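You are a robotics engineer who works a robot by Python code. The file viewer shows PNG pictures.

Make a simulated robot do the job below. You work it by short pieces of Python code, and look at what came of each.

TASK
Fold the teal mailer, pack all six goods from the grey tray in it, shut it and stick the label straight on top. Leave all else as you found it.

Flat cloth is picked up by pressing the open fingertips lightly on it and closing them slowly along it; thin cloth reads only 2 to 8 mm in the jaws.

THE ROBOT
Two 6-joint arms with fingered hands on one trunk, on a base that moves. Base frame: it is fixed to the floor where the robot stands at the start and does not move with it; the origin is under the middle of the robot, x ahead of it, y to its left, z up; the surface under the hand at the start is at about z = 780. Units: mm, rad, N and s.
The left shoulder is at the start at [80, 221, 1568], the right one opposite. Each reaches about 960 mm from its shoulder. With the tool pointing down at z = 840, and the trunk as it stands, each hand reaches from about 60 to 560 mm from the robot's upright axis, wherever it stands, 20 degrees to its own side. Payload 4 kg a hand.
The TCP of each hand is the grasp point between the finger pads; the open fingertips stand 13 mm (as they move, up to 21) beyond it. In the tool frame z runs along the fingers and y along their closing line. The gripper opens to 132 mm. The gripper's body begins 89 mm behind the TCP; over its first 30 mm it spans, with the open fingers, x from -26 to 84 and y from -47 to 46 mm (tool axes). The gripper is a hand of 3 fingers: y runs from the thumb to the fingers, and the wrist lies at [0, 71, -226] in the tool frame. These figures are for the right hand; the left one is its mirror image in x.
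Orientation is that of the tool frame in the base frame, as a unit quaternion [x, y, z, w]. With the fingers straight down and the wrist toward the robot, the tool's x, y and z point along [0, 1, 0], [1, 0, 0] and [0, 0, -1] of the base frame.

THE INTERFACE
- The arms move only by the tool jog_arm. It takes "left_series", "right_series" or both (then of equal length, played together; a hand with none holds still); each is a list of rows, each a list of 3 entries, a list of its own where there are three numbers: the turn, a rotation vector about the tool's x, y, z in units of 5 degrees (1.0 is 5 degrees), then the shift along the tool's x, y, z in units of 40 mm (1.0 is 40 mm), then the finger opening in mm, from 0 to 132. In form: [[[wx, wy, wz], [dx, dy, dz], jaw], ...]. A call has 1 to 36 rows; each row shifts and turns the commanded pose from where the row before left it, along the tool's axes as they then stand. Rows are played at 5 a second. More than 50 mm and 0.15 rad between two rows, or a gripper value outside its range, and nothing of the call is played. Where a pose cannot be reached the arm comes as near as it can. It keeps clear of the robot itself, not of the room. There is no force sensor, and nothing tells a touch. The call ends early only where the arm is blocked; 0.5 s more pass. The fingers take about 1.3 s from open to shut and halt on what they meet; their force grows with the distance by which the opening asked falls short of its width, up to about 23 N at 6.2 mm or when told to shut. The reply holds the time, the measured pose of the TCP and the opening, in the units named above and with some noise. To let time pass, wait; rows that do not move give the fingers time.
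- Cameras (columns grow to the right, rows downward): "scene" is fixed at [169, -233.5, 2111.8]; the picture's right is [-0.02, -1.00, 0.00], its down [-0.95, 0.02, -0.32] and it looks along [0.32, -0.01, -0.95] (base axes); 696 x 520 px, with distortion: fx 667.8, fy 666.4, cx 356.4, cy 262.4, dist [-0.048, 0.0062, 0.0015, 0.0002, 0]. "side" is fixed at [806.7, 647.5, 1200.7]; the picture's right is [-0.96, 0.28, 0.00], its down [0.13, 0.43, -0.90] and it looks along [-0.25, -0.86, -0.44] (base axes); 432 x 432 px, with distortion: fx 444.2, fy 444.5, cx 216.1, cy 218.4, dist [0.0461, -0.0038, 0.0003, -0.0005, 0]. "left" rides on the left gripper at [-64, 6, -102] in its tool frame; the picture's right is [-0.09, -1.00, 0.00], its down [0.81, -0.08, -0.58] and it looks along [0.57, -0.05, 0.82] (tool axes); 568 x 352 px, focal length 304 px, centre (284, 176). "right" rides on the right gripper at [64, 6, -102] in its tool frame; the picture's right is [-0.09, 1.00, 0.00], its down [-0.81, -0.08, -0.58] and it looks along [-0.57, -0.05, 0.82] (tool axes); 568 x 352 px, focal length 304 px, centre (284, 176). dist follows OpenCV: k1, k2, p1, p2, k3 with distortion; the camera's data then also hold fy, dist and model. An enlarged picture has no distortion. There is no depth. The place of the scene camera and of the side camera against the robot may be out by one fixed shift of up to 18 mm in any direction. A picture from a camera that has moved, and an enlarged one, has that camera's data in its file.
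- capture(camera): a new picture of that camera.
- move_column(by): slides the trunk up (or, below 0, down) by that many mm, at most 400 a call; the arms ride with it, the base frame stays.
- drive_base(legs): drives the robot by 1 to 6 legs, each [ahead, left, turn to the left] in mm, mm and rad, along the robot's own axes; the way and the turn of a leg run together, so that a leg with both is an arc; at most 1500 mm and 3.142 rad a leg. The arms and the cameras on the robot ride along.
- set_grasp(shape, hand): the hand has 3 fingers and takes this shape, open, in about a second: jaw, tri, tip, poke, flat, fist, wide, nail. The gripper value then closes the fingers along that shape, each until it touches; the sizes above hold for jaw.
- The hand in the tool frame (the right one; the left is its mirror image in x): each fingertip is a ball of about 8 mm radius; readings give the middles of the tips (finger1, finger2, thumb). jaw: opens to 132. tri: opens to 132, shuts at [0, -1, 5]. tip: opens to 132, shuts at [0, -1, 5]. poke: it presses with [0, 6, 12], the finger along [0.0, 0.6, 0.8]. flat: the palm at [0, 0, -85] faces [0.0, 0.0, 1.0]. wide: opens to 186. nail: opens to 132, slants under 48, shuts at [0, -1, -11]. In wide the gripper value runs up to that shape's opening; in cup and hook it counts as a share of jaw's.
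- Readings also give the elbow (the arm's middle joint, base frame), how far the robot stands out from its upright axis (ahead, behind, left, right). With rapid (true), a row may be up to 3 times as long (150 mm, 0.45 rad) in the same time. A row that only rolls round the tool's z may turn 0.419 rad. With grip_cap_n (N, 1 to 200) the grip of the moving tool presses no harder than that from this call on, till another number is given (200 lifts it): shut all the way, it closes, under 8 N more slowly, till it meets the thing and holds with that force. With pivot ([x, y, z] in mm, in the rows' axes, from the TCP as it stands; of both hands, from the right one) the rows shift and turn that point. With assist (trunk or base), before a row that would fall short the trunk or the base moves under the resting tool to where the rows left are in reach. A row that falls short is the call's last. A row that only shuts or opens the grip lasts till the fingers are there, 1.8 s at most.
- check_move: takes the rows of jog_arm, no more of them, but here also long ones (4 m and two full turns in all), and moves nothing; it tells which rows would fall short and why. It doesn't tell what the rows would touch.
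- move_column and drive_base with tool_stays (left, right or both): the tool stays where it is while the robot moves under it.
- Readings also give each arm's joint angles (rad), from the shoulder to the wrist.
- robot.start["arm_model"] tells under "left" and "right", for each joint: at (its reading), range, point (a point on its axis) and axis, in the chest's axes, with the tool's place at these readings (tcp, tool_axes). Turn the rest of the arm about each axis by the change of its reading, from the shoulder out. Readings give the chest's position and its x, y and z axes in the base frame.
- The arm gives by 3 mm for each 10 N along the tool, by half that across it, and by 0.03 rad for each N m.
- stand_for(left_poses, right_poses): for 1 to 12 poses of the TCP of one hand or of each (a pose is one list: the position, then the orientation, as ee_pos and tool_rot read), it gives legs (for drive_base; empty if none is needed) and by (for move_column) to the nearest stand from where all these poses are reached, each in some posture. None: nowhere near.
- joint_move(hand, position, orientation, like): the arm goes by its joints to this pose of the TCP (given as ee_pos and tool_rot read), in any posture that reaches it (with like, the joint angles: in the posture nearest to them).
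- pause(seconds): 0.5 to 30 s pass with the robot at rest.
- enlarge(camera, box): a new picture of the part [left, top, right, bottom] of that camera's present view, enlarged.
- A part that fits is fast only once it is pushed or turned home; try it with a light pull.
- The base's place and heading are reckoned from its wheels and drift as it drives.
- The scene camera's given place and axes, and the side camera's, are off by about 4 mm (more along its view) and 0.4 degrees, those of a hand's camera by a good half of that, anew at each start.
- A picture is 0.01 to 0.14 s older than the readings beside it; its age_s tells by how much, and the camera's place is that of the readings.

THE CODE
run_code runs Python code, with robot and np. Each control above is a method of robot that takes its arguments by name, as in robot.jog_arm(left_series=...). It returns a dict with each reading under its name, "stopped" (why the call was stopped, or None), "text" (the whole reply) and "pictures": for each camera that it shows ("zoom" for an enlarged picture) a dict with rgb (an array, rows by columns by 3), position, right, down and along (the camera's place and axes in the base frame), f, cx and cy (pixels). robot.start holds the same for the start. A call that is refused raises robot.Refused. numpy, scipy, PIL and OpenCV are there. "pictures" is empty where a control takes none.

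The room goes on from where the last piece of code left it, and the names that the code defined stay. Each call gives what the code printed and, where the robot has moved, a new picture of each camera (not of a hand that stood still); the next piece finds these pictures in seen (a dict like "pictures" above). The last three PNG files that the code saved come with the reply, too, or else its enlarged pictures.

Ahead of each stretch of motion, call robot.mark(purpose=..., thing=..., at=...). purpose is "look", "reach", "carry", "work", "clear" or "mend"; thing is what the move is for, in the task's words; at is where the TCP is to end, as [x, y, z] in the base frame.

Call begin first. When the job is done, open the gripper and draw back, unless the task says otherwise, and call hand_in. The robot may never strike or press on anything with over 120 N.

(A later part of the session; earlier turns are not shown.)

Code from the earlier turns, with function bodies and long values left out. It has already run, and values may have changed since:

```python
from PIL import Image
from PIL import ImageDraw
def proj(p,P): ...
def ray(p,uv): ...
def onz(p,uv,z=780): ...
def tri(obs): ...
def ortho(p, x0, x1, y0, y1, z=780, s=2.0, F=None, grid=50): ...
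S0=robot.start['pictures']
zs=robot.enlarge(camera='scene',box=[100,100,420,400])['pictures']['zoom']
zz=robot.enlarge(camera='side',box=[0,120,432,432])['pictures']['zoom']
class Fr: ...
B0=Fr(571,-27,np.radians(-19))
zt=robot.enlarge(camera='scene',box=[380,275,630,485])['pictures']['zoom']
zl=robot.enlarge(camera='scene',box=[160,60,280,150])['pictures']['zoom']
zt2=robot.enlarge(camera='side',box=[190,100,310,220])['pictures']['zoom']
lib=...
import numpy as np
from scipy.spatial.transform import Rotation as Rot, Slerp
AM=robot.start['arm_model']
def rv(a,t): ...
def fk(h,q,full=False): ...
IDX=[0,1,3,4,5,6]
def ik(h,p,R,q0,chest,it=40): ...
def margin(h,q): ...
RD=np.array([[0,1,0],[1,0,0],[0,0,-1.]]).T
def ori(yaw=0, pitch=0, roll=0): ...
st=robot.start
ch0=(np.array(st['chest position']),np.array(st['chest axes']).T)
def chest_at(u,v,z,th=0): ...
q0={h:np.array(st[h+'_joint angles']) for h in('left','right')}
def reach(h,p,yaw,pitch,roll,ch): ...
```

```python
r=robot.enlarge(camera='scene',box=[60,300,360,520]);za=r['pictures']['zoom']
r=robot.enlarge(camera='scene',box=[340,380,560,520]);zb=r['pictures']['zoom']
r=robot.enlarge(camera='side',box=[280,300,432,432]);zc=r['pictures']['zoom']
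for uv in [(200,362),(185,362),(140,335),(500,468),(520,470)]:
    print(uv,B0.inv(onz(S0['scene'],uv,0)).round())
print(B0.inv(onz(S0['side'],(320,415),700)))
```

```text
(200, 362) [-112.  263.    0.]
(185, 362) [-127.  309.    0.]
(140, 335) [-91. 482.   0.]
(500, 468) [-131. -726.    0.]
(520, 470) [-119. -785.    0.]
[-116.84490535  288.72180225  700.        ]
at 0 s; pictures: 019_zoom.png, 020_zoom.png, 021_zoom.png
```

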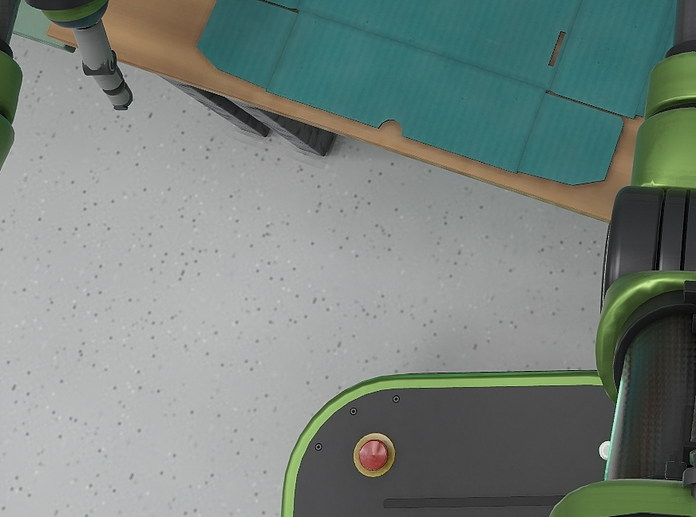

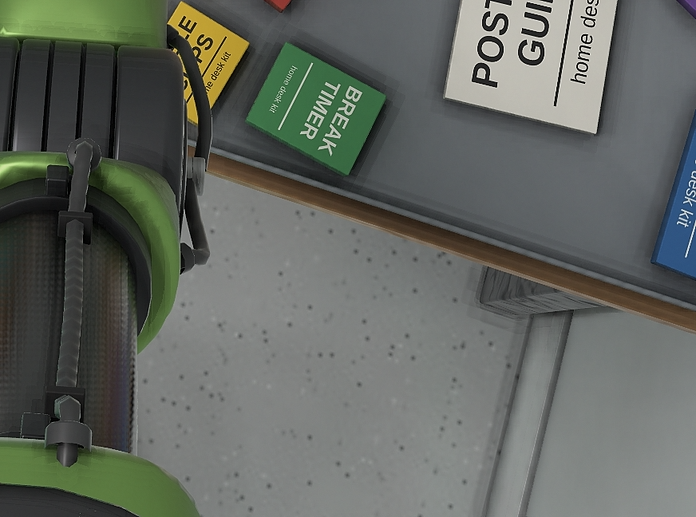

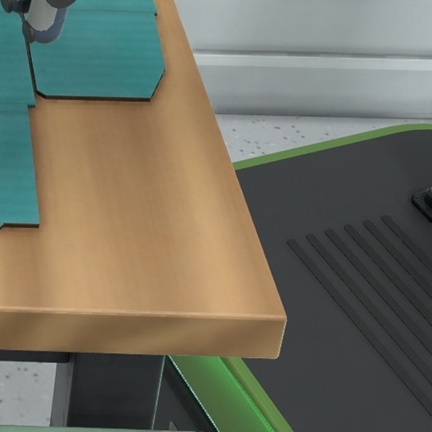

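```python
for D,H in((390,1567),(390,1500),(390,1430)):
  ch=chest_at(-D,0,H)
  for p in([-170,0,785],[0,-60,790],[0,-290,785],[120,-200,785],[330,-115,785],[80,-100,1020]):
    print(D,H,p)
    for pitch in(0,20,40):
        print('  pitch %2d'%pitch,''.join('%5d'%yaw if reach('right',p,yaw,pitch,0,ch)[0] else '    .' for yaw in range(-150,181,30)))
```

```text
390 1567 [-170, 0, 785]
  pitch  0     . -120  -90  -60  -30    0   30   60   90  120  150  180
  pitch 20     .    .  -90  -60  -30    0   30   60   90  120  150  180
  pitch 40     .    .  -90  -60  -30    0   30   60   90  120  150  180
390 1567 [0, -60, 790]
  pitch  0     . -120  -90  -60  -30    0   30   60   90  120  150  180
  pitch 20     . -120  -90  -60  -30    0   30   60   90  120  150  180
  pitch 40     . -120  -90  -60  -30    0   30   60   90  120  150  180
390 1567 [0, -290, 785]
  pitch  0  -150 -120  -90  -60  -30    0   30   60   90  120  150    .
  pitch 20  -150 -120  -90  -60  -30    0   30   60   90  120  150    .
  pitch 40  -150 -120  -90  -60  -30    0   30   60   90  120  150    .
390 1567 [120, -200, 785]
  pitch  0  -150 -120  -90    .    .    .    .    .    .    .    .    .
  pitch 20  -150 -120  -90  -60  -30    0   30   60    .  120    .    .
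  pitch 40     .    .  -90  -60  -30    0    .   60   90    .    .    .
390 1567 [330, -115, 785]
  pitch  0     .    .    .    .    .    .    .    .    .    .    .    .
  pitch 20     .    .    .    .    .    .    .    .    .    .    .    .
  pitch 40     .    .    .    .    .    .    .    .    .    .    .    .
390 1567 [80, -100, 1020]
  pitch  0  -150 -120  -90  -60    .    .    .    .    .  120  150  180
  pitch 20  -150 -120  -90  -60    .    .    .    .   90  120  150  180
  pitch 40  -150 -120  -90  -60  -30    0   30   60   90  120  150  180
390 1500 [-170, 0, 785]
  pitch  0     .    .  -90  -60  -30    0   30    .   90  120  150  180
  pitch 20     .    .  -90  -60  -30    0   30   60   90  120  150  180
  pitch 40     .    .  -90  -60  -30    0   30   60   90  120  150  180
390 1500 [0, -60, 790]
  pitch  0     . -120  -90  -60  -30    0    .   60   90  120  150  180
  pitch 20     . -120  -90  -60  -30    0   30   60   90  120  150  180
  pitch 40     . -120  -90  -60  -30    0   30   60   90  120  150  180
390 1500 [0, -290, 785]
  pitch  0  -150 -120  -90  -60  -30    .   30   60   90  120  150    .
  pitch 20  -150 -120  -90  -60  -30    0   30   60   90  120  150    .
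  pitch 40  -150 -120  -90  -60  -30    0   30   60   90  120  150    .
390 1500 [120, -200, 785]
  pitch  0  -150 -120  -90  -60  -30    0   30   60   90  120  150    .
  pitch 20  -150 -120  -90  -60  -30    0   30   60   90  120  150    .
  pitch 40  -150 -120  -90  -60  -30    0   30   60   90  120  150    .
390 1500 [330, -115, 785]
  pitch  0     .    .    .    .    .    .    .    .    .    .    .    .
  pitch 20     .    .    .    .    .    .    .    .    .    .    .    .
  pitch 40     .    .    .    .    .    .    .    .    .    .    .    .
390 1500 [80, -100, 1020]
  pitch  0  -150 -120  -90    .    .    .    .    .    .  120  150  180
  pitch 20  -150 -120  -90    .    .    .    .    .    .  120  150  180
  pitch 40  -150 -120  -90  -60    .    .    .    .   90  120  150  180
390 1430 [-170, 0, 785]
  pitch  0     .    .  -90  -60  -30    .    .    .    .  120  150  180
  pitch 20     .    .  -90  -60  -30    0   30   60   90  120  150  180
  pitch 40     .    .  -90  -60  -30    0   30   60   90  120  150  180
390 1430 [0, -60, 790]
  pitch  0     . -120  -90  -60  -30    .    .    .   90  120  150  180
  pitch 20     . -120  -90  -60  -30    0   30   60   90  120  150  180
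  pitch 40     . -120  -90  -60  -30    0   30   60   90  120  150  180
390 1430 [0, -290, 785]
  pitch  0  -150 -120  -90    .    .    .    .   60   90  120  150    .
  pitch 20  -150 -120  -90  -60  -30    0   30   60   90  120  150    .
  pitch 40  -150 -120  -90  -60  -30    0   30   60   90  120  150    .
390 1430 [120, -200, 785]
  pitch  0  -150 -120  -90  -60    .    .    .   60   90  120  150    .
  pitch 20  -150 -120  -90  -60  -30    0   30   60   90  120  150    .
  pitch 40  -150 -120  -90  -60  -30    0   30   60   90  120  150    .
390 1430 [330, -115, 785]
  pitch  0     .    .    .    .    .    .    .    .    .    .    .  180
  pitch 20     .    .    .    .    .    .    .    .    .    .    .    .
  pitch 40     .    .    .    .    .    .   30    .    .    .    .    .
390 1430 [80, -100, 1020]
  pitch  0  -150 -120  -90    .    .    .    .    .    .    .  150  180
  pitch 20  -150 -120    .    .    .    .    .    .    .    .  150  180
  pitch 40     .    .    .    .    .    .    .    .    .    .    .    .
at 0 s; pictures: none, as the robot has not moved
```

```python
B=Fr(*B0([4,6.5,0])[:2],B0.th)
def leg_to(r,x,y,th):
    x0,y0,t0=r['robot x, y, heading']; d=rv([0,0,1],-t0)[:2,:2]@np.array([x-x0,y-y0]); t=th-t0
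    V=np.eye(2) if abs(t)<1e-6 else np.array([[np.sin(t),-(1-np.cos(t))],[1-np.cos(t),np.sin(t)]])/t
    a=np.linalg.solve(V,d); return [float(a[0]),float(a[1]),float(t)]
T=B([-390,0,0]); L=leg_to(st,T[0],T[1],B.th); print(T,L)
robot.mark(purpose='reach',thing='teal mailer',at=[float(x) for x in B([110,-264,878])])
last=robot.drive_base(legs=[L]); print(last['text'])
```

```text
[208.14602282 104.81517836   0.        ] [188.00853961072073, 135.77906899816267, -0.33061255787892263]
t: 2.7
left_ee_pos: [770.5, 163.5, 877.7]
left_tool_rot: [0.81, 0.587, 0.0, -0.001]
left_width: 132.1
left_shape: jaw
left_fingertips: [[-11.3, 73.3, 4.9], [12.2, 74.0, 4.9], [-0.3, -74.0, 4.1]]
left_joint angles: [0.023, 0.424, 0.0, 0.85, -0.016, -1.97, -0.023]
left_elbow: [534.5, 231.1, 1241.6]
right_ee_pos: [602.7, -304.3, 878.8]
right_tool_rot: [0.81, 0.587, 0.0, -0.001]
right_width: 131.9
right_shape: jaw
right_fingertips: [[12.1, 73.3, 5.4], [-11.9, 74.0, 4.6], [0.3, -75.6, 3.8]]
right_joint angles: [0.089, 0.372, 0.0, 0.932, -0.063, -1.998, -0.093]
right_elbow: [375.5, -197.6, 1231.4]
trunk travel left (down, up): [-820.0, 20.0]
robot x, y, heading: [208.1, 101.3, -0.317]
stands out: [643.0, 290.0, 293.0, 307.0]
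chest position: [211.9, 101.7, 1568.1]
chest axes: [[0.9507, -0.3101, -0.002], [0.3101, 0.9507, 0.0004], [0.0018, -0.001, 1.0]]
at 3 s; pictures: scene, right, left, side
```

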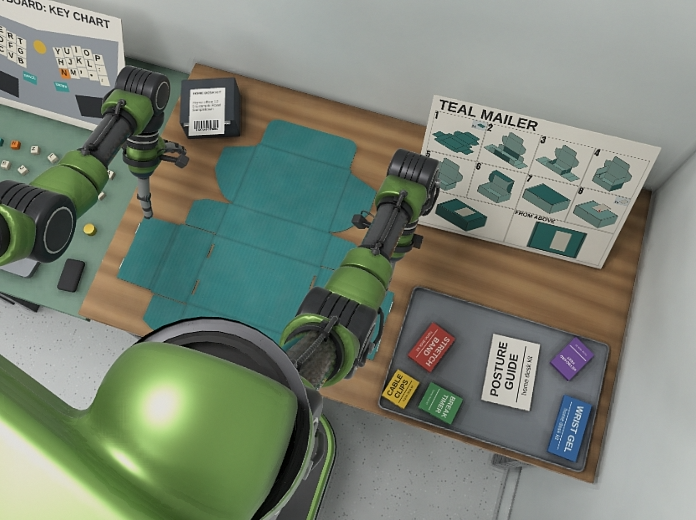

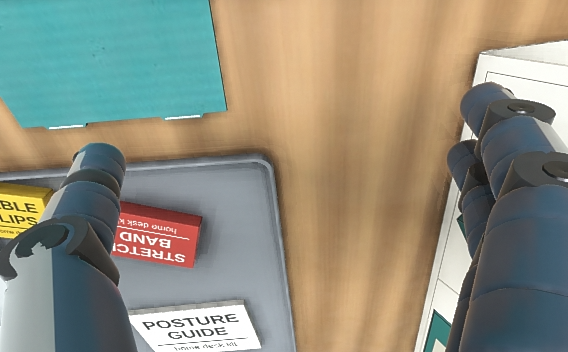

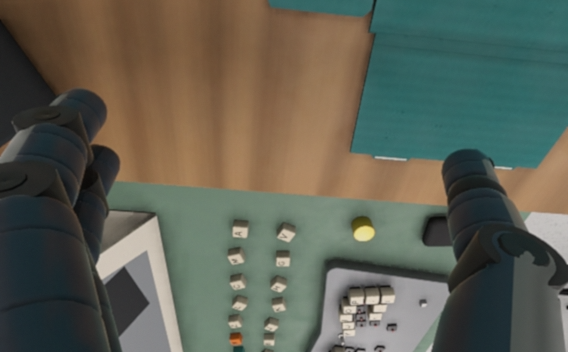

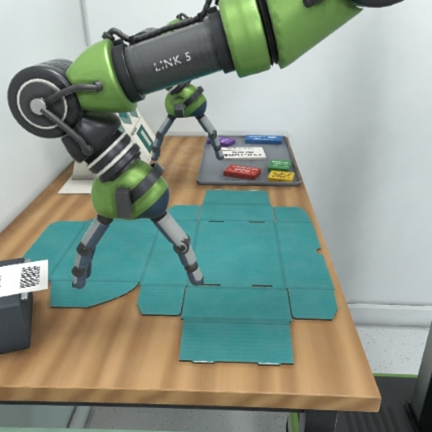

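```python
S1=dict(seen)
def cap(c): return robot.capture(camera=c)['pictures'][c]
def zoom(c,box): return robot.enlarge(camera=c,box=[int(b) for b in box])['pictures']['zoom']
a=ortho(seen['right'],-120,200,-360,-180,z=782,s=3,F=B,grid=20)
b=ortho(seen['left'],-120,200,170,350,z=782,s=3,F=B,grid=20)
def hcat(*ims):
    ims=[Image.fromarray(i) if isinstance(i,np.ndarray) else i for i in ims]
    o=Image.new('RGB',(sum(i.width for i in ims),max(i.height for i in ims)));x=0
    for i in ims:o.paste(i,(x,0));x+=i.width
    return o
hcat(b,a).save('a.png')
def tips(r,h):
    R=Rot.from_quat(r[h+'_tool_rot']).as_matrix();return np.array(r[h+'_ee_pos'])+np.array(r[h+'_fingertips'])@R.T
def circ(p,Ps,rad=8,s=1,im=None,col='red'):
    if im is None: im=Image.fromarray(p['rgb']).resize((int(p['rgb'].shape[1]*s),int(p['rgb'].shape[0]*s)),Image.BICUBIC)
    d=ImageDraw.Draw(im)
    for P in Ps:
        u,v=(proj(p,P)+.5)*s; q=rad*p['f']/((P-p['position'])@p['along'])*s; d.ellipse([u-q,v-q,u+q,v+q],outline=col)
    return im
TP=np.r_[tips(last,'left'),tips(last,'right')]
hcat(circ(zoom('side',[60,130,230,300]),TP,s=2),circ(zoom('side',[140,100,240,200]),TP,s=1.5)).save('b.png')
circ(zoom('scene',[110,160,210,235]),TP).save('c.png')
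```

```text
at 3 s; pictures: a.png, b.png, c.png
```

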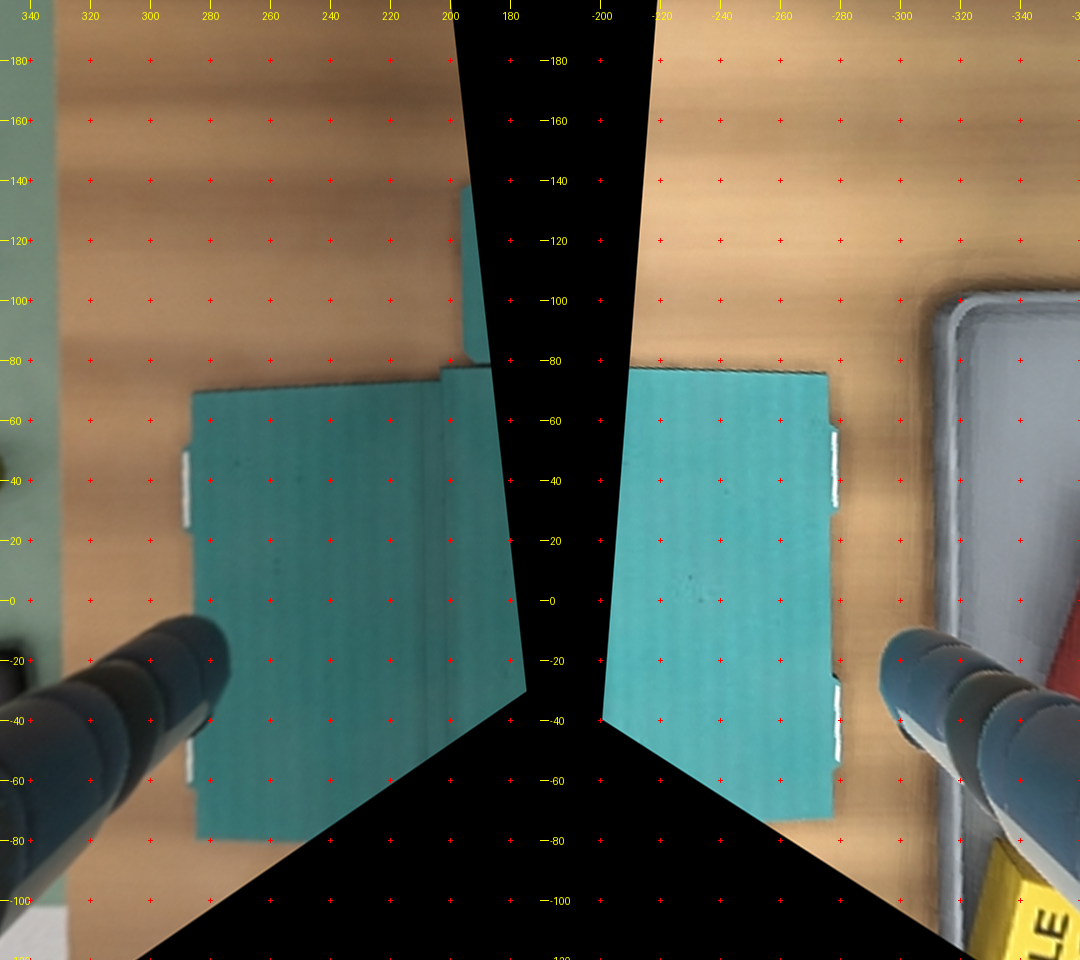

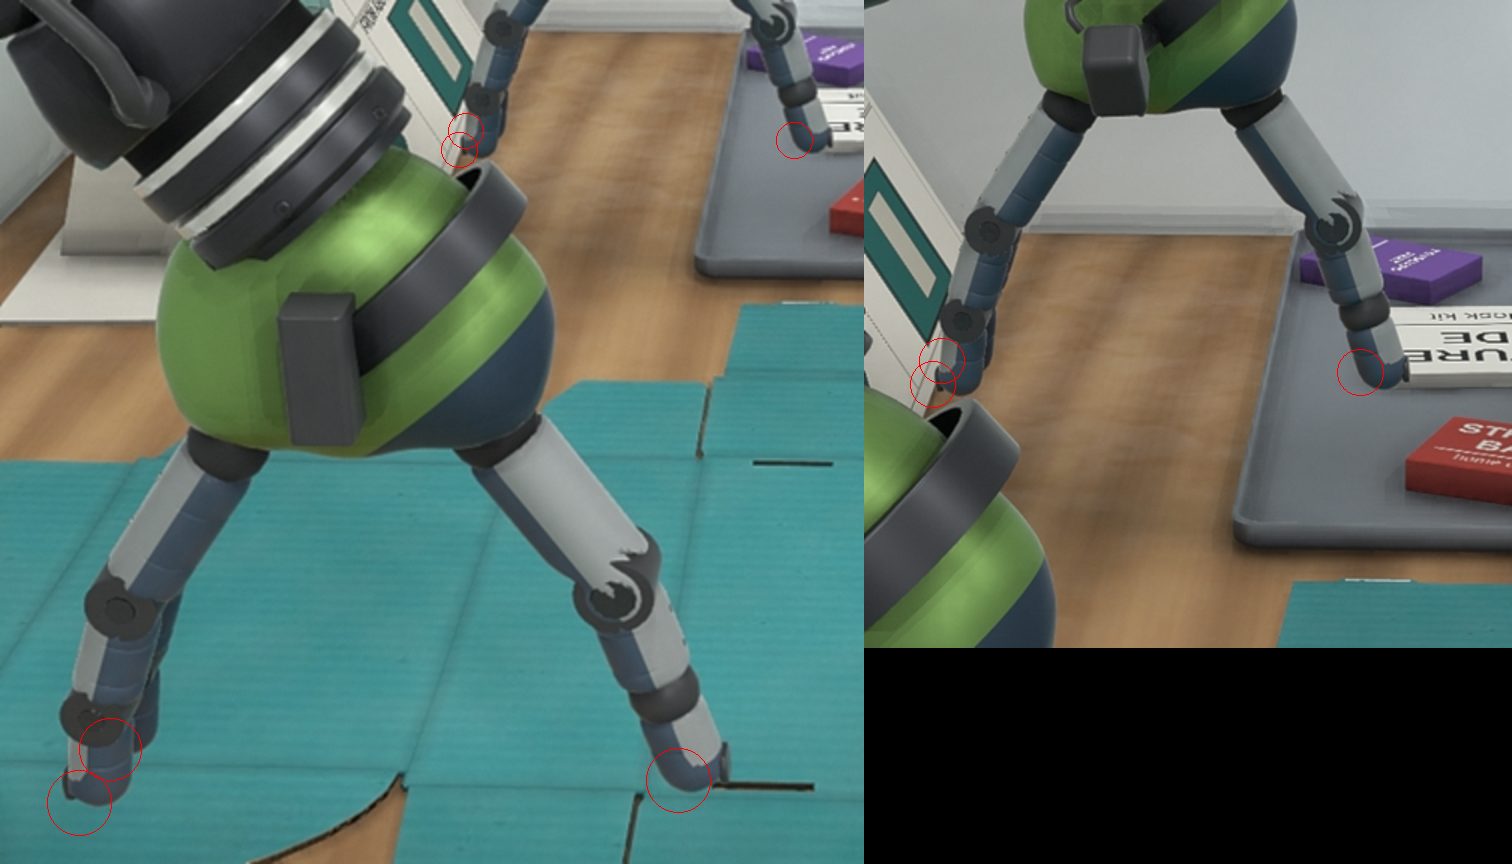

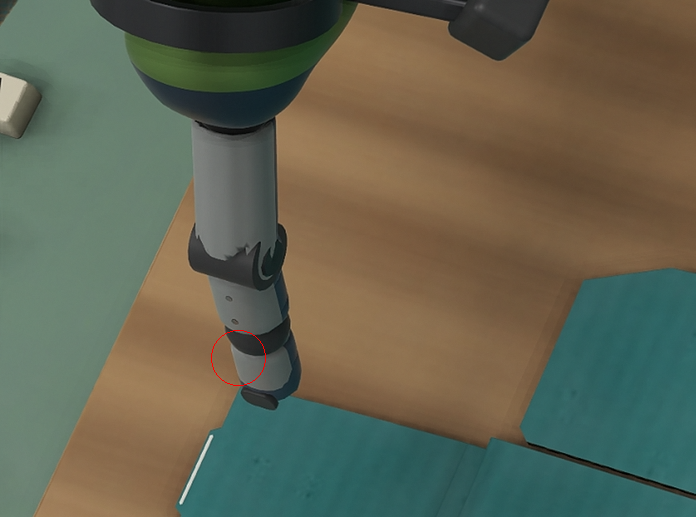

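```python
B=Fr(*B([-1.7,4.4,0])[:2],B.th+np.radians(0.63))
ZT=780.
lib=r'''
import copy
from scipy.optimize import least_squares
def panels(a):
    # a: dict of fold angles in degrees; returns dict name->polygon (box frame, z from table at ZT)
    g=lambda k:np.radians(a.get(k,0)); out={}; z0=np.array([0,0,ZT+1.2])
    out['base']=np.array([[-79.5,-119.5,0],[-79.5,119.5,0],[79.5,119.5,0],[79.5,-119.5,0]])+z0
    def child(o,d,n,t): return o,d*np.cos(t)+n*np.sin(t),n*np.cos(t)-d*np.sin(t)
    X,Y,Z=np.eye(3)
    def poly(o,d,w,pts): return np.array([o+d*p+w*q for p,q in pts])
    for nm,s in(('F',-1),('K',1)):
        o,d,n=child(z0+s*79.5*X,s*X,Z,g(nm))
        out[nm]=poly(o,d,Y,[(0,-117.5),(78,-117.5),(78,117.5),(0,117.5)])
        for e,t in(('l',1),('r',-1)):
            o2,d2,n2=child(o+t*117.5*Y,t*Y,n,g(nm+e))
            out[nm+e]=poly(o2,d2,d,[(0,3),(71,3),(75,7),(75,60),(50,72),(0,76)])
        if nm=='K':
            o2,d2,n2=child(o+78*d,d,n,g('lid'))
            out['lid']=poly(o2,d2,Y,[(0,-110),(155,-110),(155,110),(0,110)])
            for e,t in(('l',1),('r',-1)):
                o3,d3,n3=child(o2+t*110*Y,t*Y,n2,g('D'+e))
                out['D'+e]=poly(o3,d3,d2,[(0,2),(18,6),(36,18),(55,42),(69,67),(69,124),(0,149)])
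            o3,d3,n3=child(o2+155*d2,d2,n2,g('T'))
            out['T']=poly(o3,d3,Y,[(0,-105),(52,-105),(66,-99),(72,-85),(72,85),(66,99),(52,105),(0,105)])
    for nm,s in(('L',1),('R',-1)):
        o,d,n=child(z0+s*119.5*Y,s*Y,Z,g(nm))
        out[nm]=poly(o,d,X,[(0,-80),(79.5,-80),(79.5,80),(0,80)])
        o,d,n=child(o+79.5*d,d,n,g(nm+'i')/2)
        o,d,n=child(o+6*d,d,n,g(nm+'i')/2)
        out[nm+'i']=poly(o,d,X,[(0,-77),(76,-74.5),(76,74.5),(0,77)])
    return out
def draw(p,a,F=None,s=1,only=None,im=None,col='red'):
    F=F or B
    if im is None: im=Image.fromarray(p['rgb']).resize((int(p['rgb'].shape[1]*s),int(p['rgb'].shape[0]*s)),Image.BICUBIC)
    d=ImageDraw.Draw(im)
    for k,P in panels(a).items():
        if only and k not in only: continue
        P=F(P)
        for i in range(len(P)):
            Q=P[i]+np.linspace(0,1,12)[:,None]*(P[(i+1)%len(P)]-P[i])
            Q=Q[(Q-p['position'])@p['along']>15]
            if len(Q)>1: d.line([tuple(x) for x in (proj(p,Q)+.5)*s],fill=col)
    return im
CAL={}
def fix(c,p):
    if c not in CAL or p.get('fixed'): return p
    p=dict(p);dR,dt=CAL[c]
    for k in('right','down','along'):p[k]=dR@p[k]
    p['position']=p['position']+dt;p['fixed']=True;return p
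def zoom(c,box): return fix(c,robot.enlarge(camera=c,box=[int(b) for b in box])['pictures']['zoom'])
def cap(c): return fix(c,robot.capture(camera=c)['pictures'][c])
def zat(c,P,w=100):
    p=fix(c,S0[c]) if c in('scene','side') else cap(c)
    H,W=p['rgb'].shape[:2];u,v=proj(p,B(P));h=w*H/W
    l=np.clip(u-w/2,0,W-w);t=np.clip(v-h/2,0,H-h);return zoom(c,[l,t,l+w,t+h])
def big(p,s): return Image.fromarray(p['rgb']).resize((int(p['rgb'].shape[1]*s),int(p['rgb'].shape[0]*s)),Image.BICUBIC)
'''
open('lib2.py','w').write(lib); exec(lib)
zsd=zz  # side view at start
zside=zoom('side',[100,170,350,420])
big(zside,2.4).save('a.png')
big(zs,1.5).save('b.png')
```

```text
at 3 s; pictures: a.png, b.png
```

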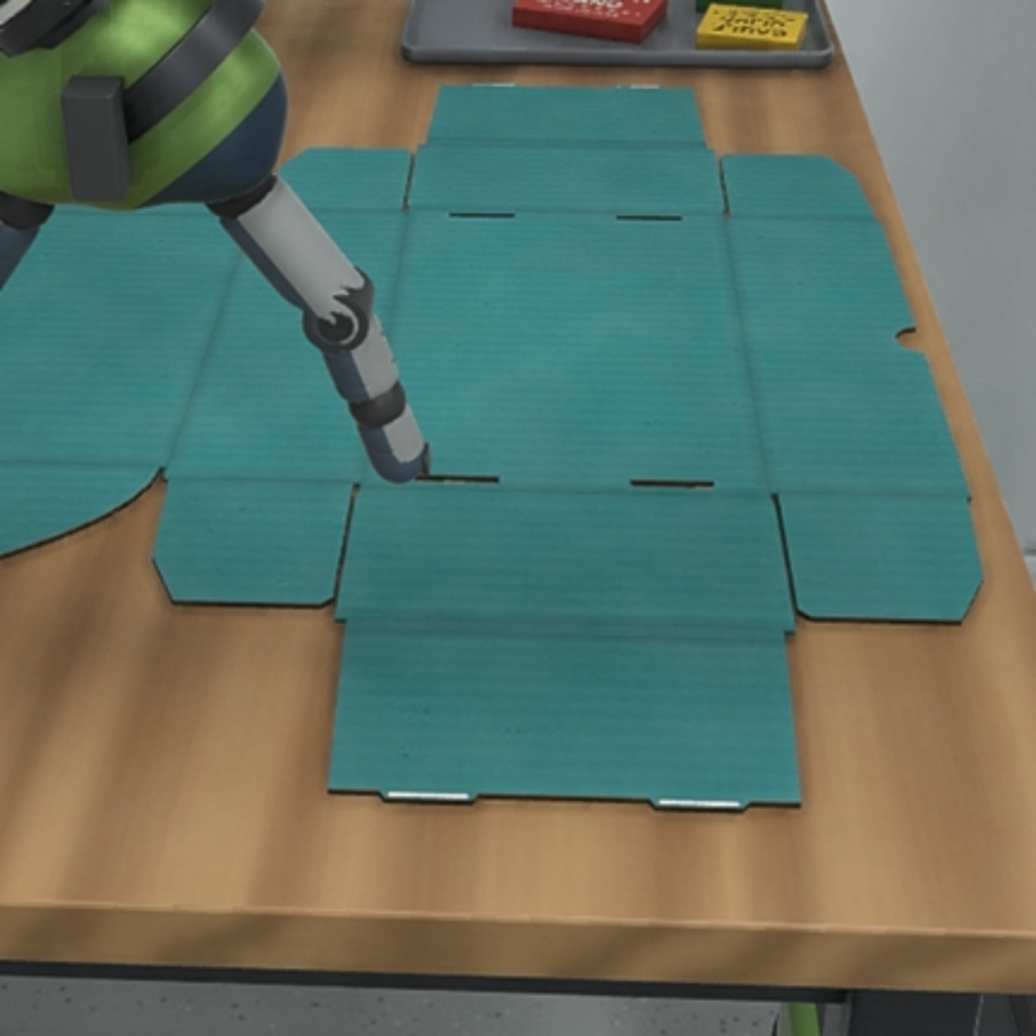

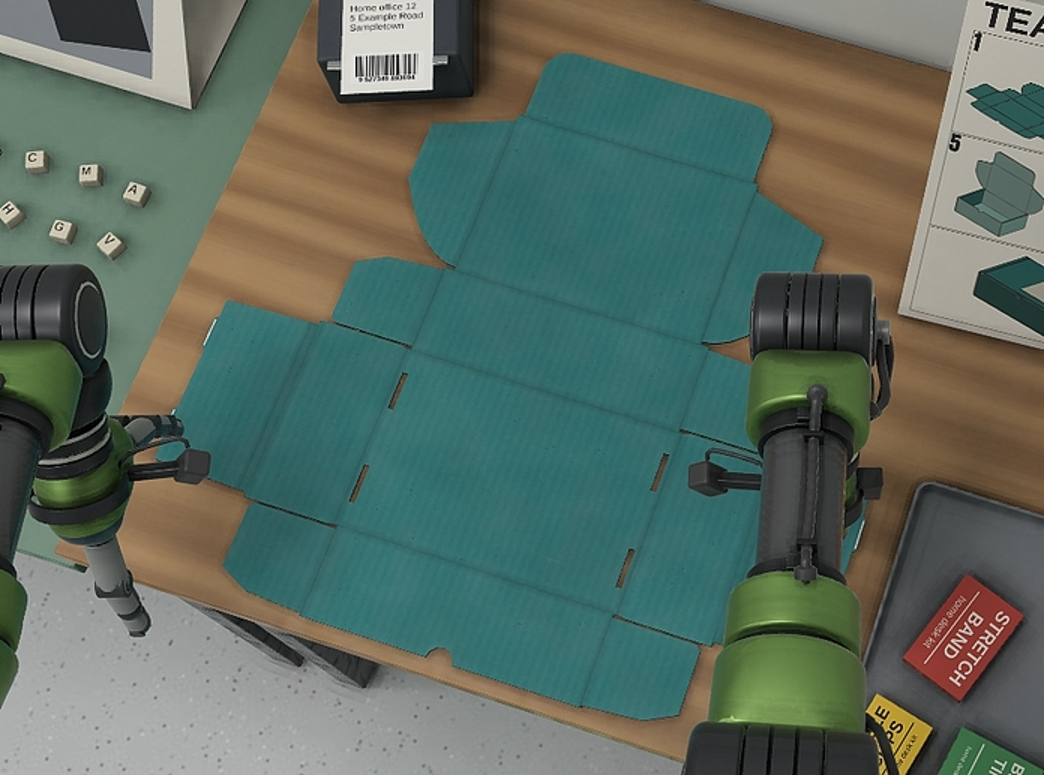

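```python
z1=zoom('side',[60,130,230,300]);z2=zoom('side',[140,100,240,200]);z3=zoom('scene',[110,160,210,235])
tl=tips(last,'left');tr=tips(last,'right')
f=lambda uv,s:np.array(uv)/s-.5
side_pl=[(zside,f(uv,2.4),P) for uv,P in [((329,789),(74.5,281.5)),((801,802),(-74.5,281.5)),((441,86),(74.5,-281.5)),((693,88),(-74.5,-281.5)),((672,483),(-42,115)),((482,215),(42,-115)),((649,218),(-42,-115)),((335,618),(80,199.5)),((795,630),(-80,199.5))]]
side_t=[(z1,f((690,760),2),tl[2]),(z1,f((98,772),2),tl[1]),(z2,f((1383-864,365),1.5),tr[2]),(z2,f((961-864,372),1.5),tr[0])]
sc_pl=[(zs,f(uv,1.5),P) for uv,P in [((228,299),(74.5,281.5)),((398,391),(42,115)),((359,483),(-42,115)),((660,472),(42,-115)),((626,568),(-42,-115)),((431,125),(281.5,179)),((823,239),(281.5,-179)),((524,116),(312.5,110)),((757,183),(312.5,-110))]]
sc_t=[(z3,np.array([272,373.]),tl[2])]
def ap(p,x):
    p=dict(p);dR=Rot.from_rotvec(x[:3]).as_matrix()
    for k in('right','down','along'):p[k]=dR@p[k]
    p['position']=p['position']+x[3:6];return p
def res(x):
    o=[]
    for xs,pl,tt in((x[:6],side_pl,side_t),(x[6:12],sc_pl,sc_t)):
        for p,uv,P in pl:
            q=ap(p,xs);W=B([P[0]*x[13],P[1]*x[13],x[12]]);o+=list((proj(q,W)-uv)*((W-q['position'])@q['along'])/q['f']/0.7)
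        for p,uv,W in tt:
            q=ap(p,xs);o+=list((proj(q,W)-uv)*((W-q['position'])@q['along'])/q['f']/1.0)
        o+=list(xs[:3]/0.008)+list(xs[3:6]/12)
    o+=[(x[13]-1)/0.004]
    return np.array(o)
s=least_squares(res,np.r_[np.zeros(12),782,1]);print(s.x.round(4),np.abs(s.fun).max()); print(s.fun.round(1))
CAL['side']=(Rot.from_rotvec(s.x[:3]).as_matrix(),s.x[3:6]);CAL['scene']=(Rot.from_rotvec(s.x[6:9]).as_matrix(),s.x[9:12])
draw(fix('scene',zs),{},s=1.5).save('a.png')
hcat(draw(seen['left'],{}),draw(seen['right'],{})).save('b.png')
```

```text
[ 2.300000e-03 -2.600000e-03  1.010000e-02 -1.210000e-02  9.728000e+00
  2.110700e+00  6.100000e-03 -5.000000e-03  1.030000e-02  2.388500e+00
 -1.918700e+00 -5.542800e+00  7.831396e+02  9.981000e-01] 6.045347969707633
[-2.3 -0.9  1.3 -0.3 -1.7 -0.4  1.6  1.1  0.1  1.2  0.2  0.1  0.5  0.1
  0.6 -0.5 -0.8 -0.5  0.2 -0.3  1.5  1.6 -0.3 -1.3 -0.8  0.2  0.3 -0.3
  1.3 -0.   0.8  0.2  1.3  0.3 -0.2 -0.4  0.   0.3  0.5  0.2 -0.2 -0.
  2.2 -1.   0.8 -0.7 -6.  -0.5  1.2  2.3  0.6 -0.9  0.8 -0.6  1.3  0.2
 -0.2 -0.5 -0.5]
at 3 s; pictures: a.png, b.png
```

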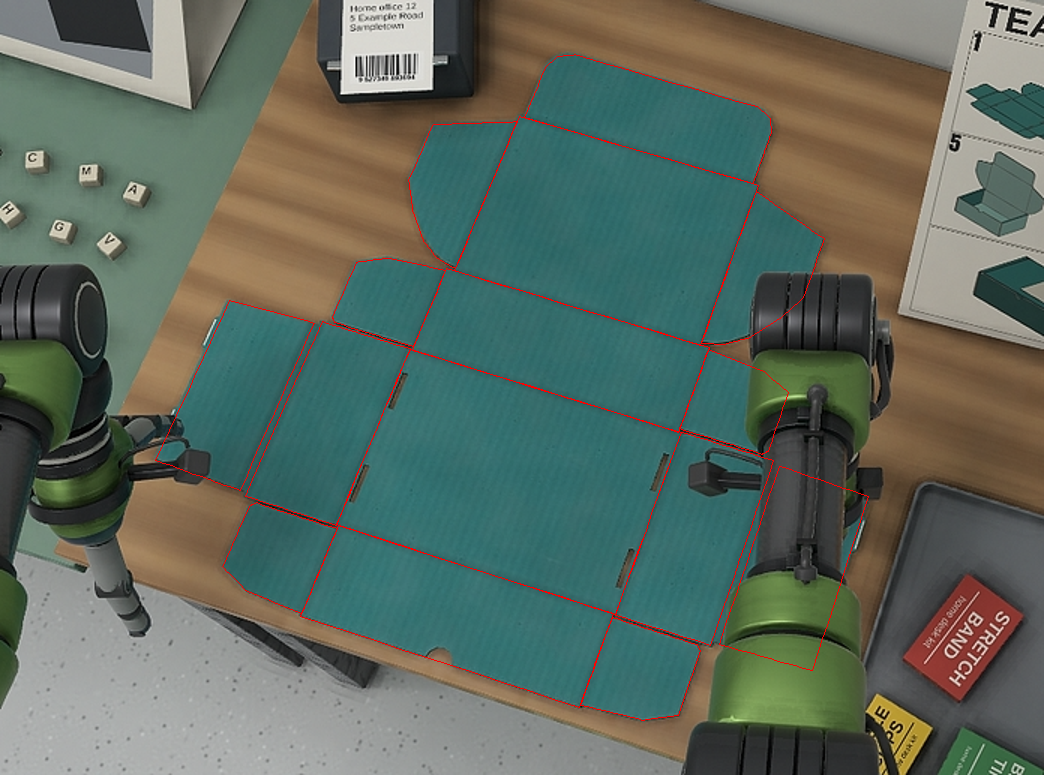

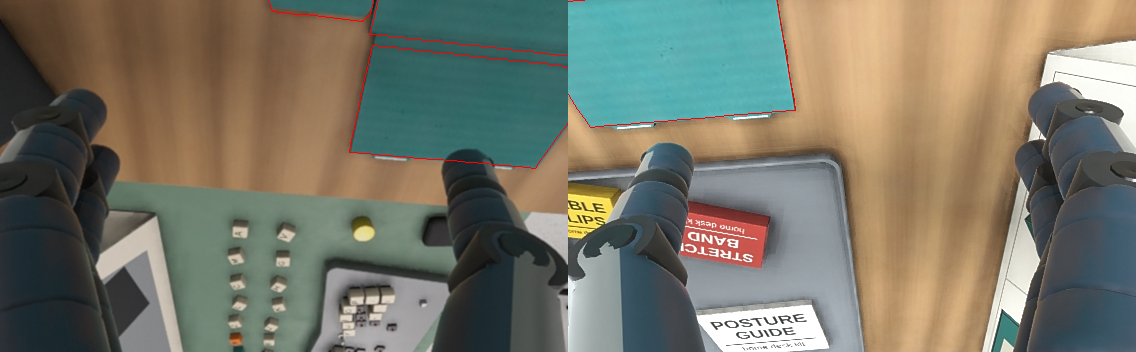

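```python
lib=r'''
HS=('left','right')
def meas(h,r=None):
    r=r or last; return np.array(r[h+'_ee_pos'],float),Rot.from_quat(r[h+'_tool_rot']).as_matrix()
def chest(r=None):
    r=r or last; A=np.array(r['chest axes']).T;U,_,V=np.linalg.svd(A);return np.array(r['chest position'],float),U@V
def tobox(p,R): return B.inv(p),B.R.T@R
def cur(h): return tobox(*CMD[h][:2])+(CMD[h][2],)
def W(p,o,j=None,off=None,v=None):
    # waypoint in the box frame; off: tool-frame point that is to be at p
    R=ori(*o) if np.ndim(o)==1 else np.array(o);p=np.array(p,float)
    if off is not None:p=p-R@np.array(off,float)
    return (p,R,j,v)
def path(h,wps,v=35,w=0.13,start=None,smooth=False):
    p0,R0,j0=start or cur(h);out=[]
    for p,R,j,vv in wps:
        j=j0 if j is None else j;vv=vv or v
        dr=Rot.from_matrix(R0.T@R).as_rotvec()
        n=max(1,int(np.ceil(max(np.linalg.norm(p-p0)/vv,np.linalg.norm(dr)/w)-1e-6)))
        for s in np.arange(1,n+1)/n: out.append((p0+(p-p0)*s,R0@Rot.from_rotvec(dr*s).as_matrix(),j0+(j-j0)*s))
        p0,R0,j0=p,R,j
    return out
def stretch(h,L,n,start=None):
    if len(L)==n: return L
    A=[start or cur(h)]+L;t=np.arange(1,n+1)/n*len(L)
    sl=Slerp(np.arange(len(A)),Rot.from_matrix([a[1] for a in A]));P=np.array([a[0] for a in A]);J=[a[2] for a in A];k=np.arange(len(A))
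    return [(np.array([np.interp(x,k,P[:,i]) for i in range(3)]),sl(min(x,len(L))).as_matrix(),float(np.interp(x,k,J))) for x in t]
def rows(h,L):
    p0,R0,_=cur(h);out=[]
    for p,R,j in L:
        out.append([[float(x) for x in Rot.from_matrix(R0.T@R).as_rotvec()/np.radians(5)],[float(x) for x in R0.T@(p-p0)/40],float(j)]);p0,R0=p,R
    return out
def spheres(h,p,R,j,q=None,ch=None):
    m=1 if h=='right' else -1;S=[];nm=[]
    def add(n,c,r): S.append(np.r_[p+R@np.array(c,float),r]);nm.append(n)
    tz=-11 if SHAPE[h]=='nail' and j<50 else 5
    for n,x,sg in(('f1',12,1),('f2',-12,1),('th',0,-1)):
        tip=np.array([x,sg*(j/2+8),tz]);b=np.array([x,sg*32,-88]);k=np.array([x,sg*(max(j/2+8,20)*0.45+(38 if tz<0 else 28)),-45])
        add(n+'tip',tip,8)
        for s in(.33,.66,1):add(n+'d',tip+(k-tip)*s,9.5)
        for s in(.33,.66,1):add(n+'p',k+(b-k)*s,10)
    for y in(-17,17):add('palm',[0,y,-118],33)
    add('cam',[m*70,6,-109],19);add('stalk',[m*48,6,-118],10);add('blk',[-m*40,0,-108],12);add('blk',[-m*40,0,-128],12)
    add('neck',[0,12,-156],36);add('neck',[0,38,-187],38);add('wrist',[0,71,-226],56)
    if q is not None:
        pts=fk(h,q,True)[2];e=B.inv(ch[0]+ch[1]@pts[3]);e2=B.inv(ch[0]+ch[1]@pts[4]);w=p+R@np.array([0,71,-226.])
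        for s in(.25,.5,.75,1):S.append(np.r_[w+(e2-w)*s,46]);nm.append('fore')
        S.append(np.r_[e,62]);nm.append('elbow')
    return np.array(S),nm
def polydist(C,P):
    n=np.cross(P[1]-P[0],P[2]-P[1]);n/=np.linalg.norm(n);dn=(C-P[0])@n;ins=np.ones(len(C),bool);de=np.full(len(C),1e9)
    for i in range(len(P)):
        a,b=P[i],P[(i+1)%len(P)];e=b-a
        ins&=(np.cross(e,C-a)@n)>=0;t=np.clip((C-a)@e/(e@e),0,1);de=np.minimum(de,np.linalg.norm(C-a-t[:,None]*e,axis=1))
    return np.where(ins,np.abs(dn),de)
def check(left=None,right=None,ang=None,ch=None,qs=None,lim=8,starts=None):
    ch=ch or chest();n=max(len(left or []),len(right or []));Ls={'left':left,'right':right}
    q=dict(qs) if qs else {h:np.array(last[h+'_joint angles']) for h in HS};worst={};mm={h:(9,) for h in HS};mj={h:0 for h in HS}
    def note(k,d,i):
        if d<lim and(k not in worst or d<worst[k][0]):worst[k]=(round(float(d),1),i)
    for i in range(n):
        SS={}
        for h in HS:
            p,R,j=Ls[h][min(i,len(Ls[h])-1)] if Ls[h] else (starts[h] if starts else cur(h))
            qn,e=ik(h,B(p),B.R@R,q[h],ch)
            if e>2e-3:note((h,'UNREACH'),-e*300,i)
            m=margin(h,qn)
            if m.min()<mm[h][0]:mm[h]=(round(m.min(),2),'j%d'%(IDX[m.argmin()]+1),i)
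            if i or not qs: mj[h]=max(mj[h],np.abs(qn-q[h]).max())
            q[h]=qn;SS[h]=S,nm=spheres(h,p,R,j,qn,ch)
            if Ls[h]:
                d=S[:,2]-S[:,3]-ZT
                for k in np.where(d<lim)[0]:note((h,nm[k],'table'),d[k],i)
                if ang is not None:
                    for pn,P in panels(ang(i) if callable(ang) else ang).items():
                        if np.ptp(P[:,2])<1 and P[0,2]<ZT+3:continue
                        d=polydist(S[:,:3],P)-S[:,3]-1
                        for k in np.where(d<lim)[0]:note((h,nm[k],pn),d[k],i)
        (A,na),(C,nc)=SS['left'],SS['right'];D=np.linalg.norm(A[:,None,:3]-C[None,:,:3],axis=2)-A[:,None,3]-C[None,:,3]
        a,c=np.unravel_index(D.argmin(),D.shape)
        if D[a,c]<worst.get('hands',(1e9,))[0]:worst['hands']=(round(D[a,c],1),na[a],nc[c],i)
    print('rows',n,'margins',mm,'max dq',{h:round(mj[h],2) for h in HS});print('  ','; '.join('%s %s'%('/'.join(k) if isinstance(k,tuple) else k,v) for k,v in worst.items()).replace('np.float64',''))
    return q
def report():
    for h in HS:
        p,R=tobox(*meas(h));pc,Rc,j=cur(h)
        print(h,'p',p.round(1),'err',(p-pc).round(1),'rot err',np.degrees(Rot.from_matrix(R@Rc.T).as_rotvec()).round(1),'w',last[h+'_width'],'tips',B.inv(tips(last,h)).round(1).tolist())
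    print('t',last['t'],'stopped',last['stopped'],'chest z',last['chest position'][2])
def go(left=None,right=None,**kw):
    global last
    Ls={h:L for h,L in(('left',left),('right',right)) if L};n=max(len(L) for L in Ls.values())
    Ls={h:L+[L[-1]]*(n-len(L)) for h,L in Ls.items()}
    for a in range(0,n,36):
        last=robot.jog_arm(**{h+'_series':rows(h,L[a:a+36]) for h,L in Ls.items()},**kw)
        for h,L in Ls.items():
            p,R,j=L[a:a+36][-1];CMD[h]=(B(p),B.R@R,j)
        if last['stopped']:
            print('STOPPED',last['text']);break
    report();return last
def sync(h,j=None): CMD[h]=meas(h)+(CMD[h][2] if j is None else j,)
def mark(pu,th,p): robot.mark(purpose=pu,thing=th,at=[float(x) for x in B(p)])
'''
open('lib3.py','w').write(lib); exec(lib)
CMD={h:meas(h)+(132,) for h in HS};SHAPE={'left':'jaw','right':'jaw'}
report()
for c in HS: circ(seen[c],tips(last,c),s=1.5).save(c+'.png')
```

```text
left p [126.9 232.8 877.7] err [0. 0. 0.] rot err [0. 0. 0.] w 132.1 tips [[200.2, 221.8, 872.7], [200.8, 245.3, 872.7], [52.9, 232.2, 873.7]]
right p [ 115.1 -264.1  878.8] err [0. 0. 0.] rot err [0. 0. 0.] w 131.9 tips [[188.3, -251.7, 873.3], [189.1, -275.6, 874.1], [39.4, -264.1, 875.1]]
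t 2.7 stopped None chest z 1568.1
at 3 s; pictures: left.png, right.png
```

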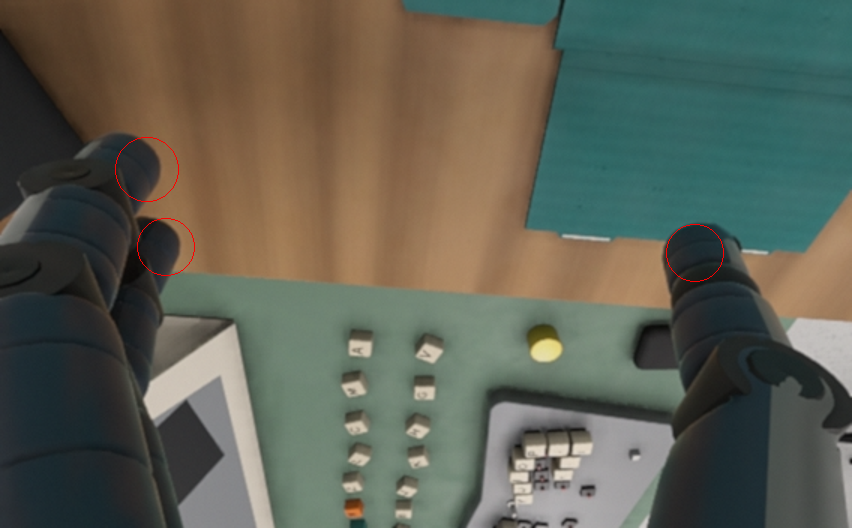

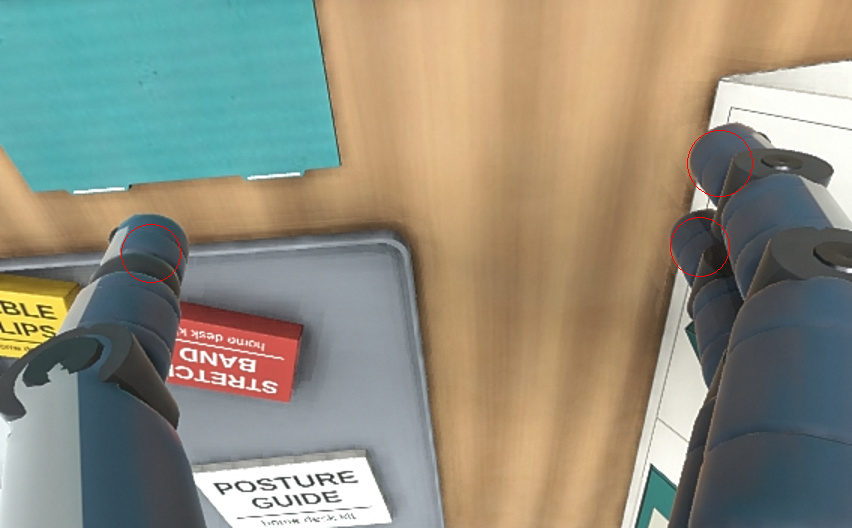

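```python
mark('reach','front wall of the teal mailer',[-150,-45,815])
last=robot.set_grasp(shape='nail',hand='right');SHAPE['right']='nail'
print(last['right_fingertips'],last['right_width'])
oL=(0,12,-20);oR=(0,10,0)
Ll=path('left',[W([20,65,815],oL,20)],v=30)
Lr=path('right',[W([-172,-45,815],oR,44,off=[0,-30,-11])],v=36)
n=max(len(Ll),len(Lr));Ll=stretch('left',Ll,n);Lr=stretch('right',Lr,n)
check(Ll,Lr,{})
print(robot.check_move(left_series=rows('left',Ll),right_series=rows('right',Lr))['text'])
```

```text
[[12.1, 73.3, 5.4], [-11.9, 74.0, 4.6], [0.3, -75.6, 3.8]] 131.9
rows 10 margins {'left': (np.float64(0.05), 'j6', 0), 'right': (np.float64(0.0), 'j6', 0)} max dq {'left': np.float64(0.06), 'right': np.float64(0.13)}
   hands ((98.7), 'cam', 'wrist', 9)
every row is in reach
left fingertips at the last pose, as now bent (base frame): [[684.0, 7.0, 830.0], [691.0, 29.0, 822.0], [546.0, 54.0, 798.0]]
right fingertips at the last pose, as now bent (base frame): [[502.0, -27.0, 817.0], [495.0, -50.0, 817.0], [359.0, 8.0, 792.0]]
at 4 s; pictures: scene, side
```

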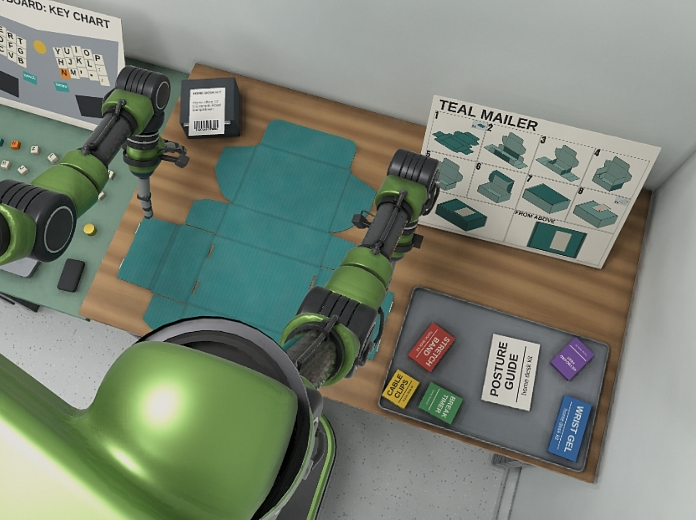

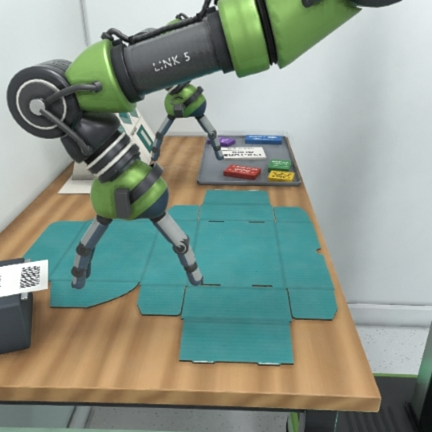

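```python
go(Ll,Lr)
print(last['right_fingertips'],last['left_fingertips'])
a=zat('side',[-145,-45,830],75);b=zat('side',[20,65,830],90)
big(a,2.2).save('a.png');circ(b,tips(last,'left'),s=2).save('b.png');circ(a,tips(last,'right'),s=2).save('c.png')
```

```text
left p [ 21.9  64.8 815.6] err [ 1.9 -0.2  0.6] rot err [ 0.1  0.  -0. ] w 19.6 tips [[41.2, 53.7, 818.8], [39.4, 75.5, 810.4], [5.4, 62.2, 807.9]]
right p [-142.   -41.6  810.1] err [-1.5  3.4  0.7] rot err [-0.2  0.1 -0. ] w 44.4 tips [[-114.7, -29.9, 826.1], [-114.3, -53.9, 825.6], [-174.6, -41.6, 816.3]]
t 6.8 stopped None chest z 1567.8
[[11.7, 29.7, -11.1], [-12.3, 30.0, -10.5], [0.0, -31.0, -11.7]] [[-11.6, 18.8, 4.8], [11.8, 16.9, 4.9], [0.1, -17.8, 4.5]]
at 7 s; pictures: scene, right, left, side, a.png, b.png, c.png
```

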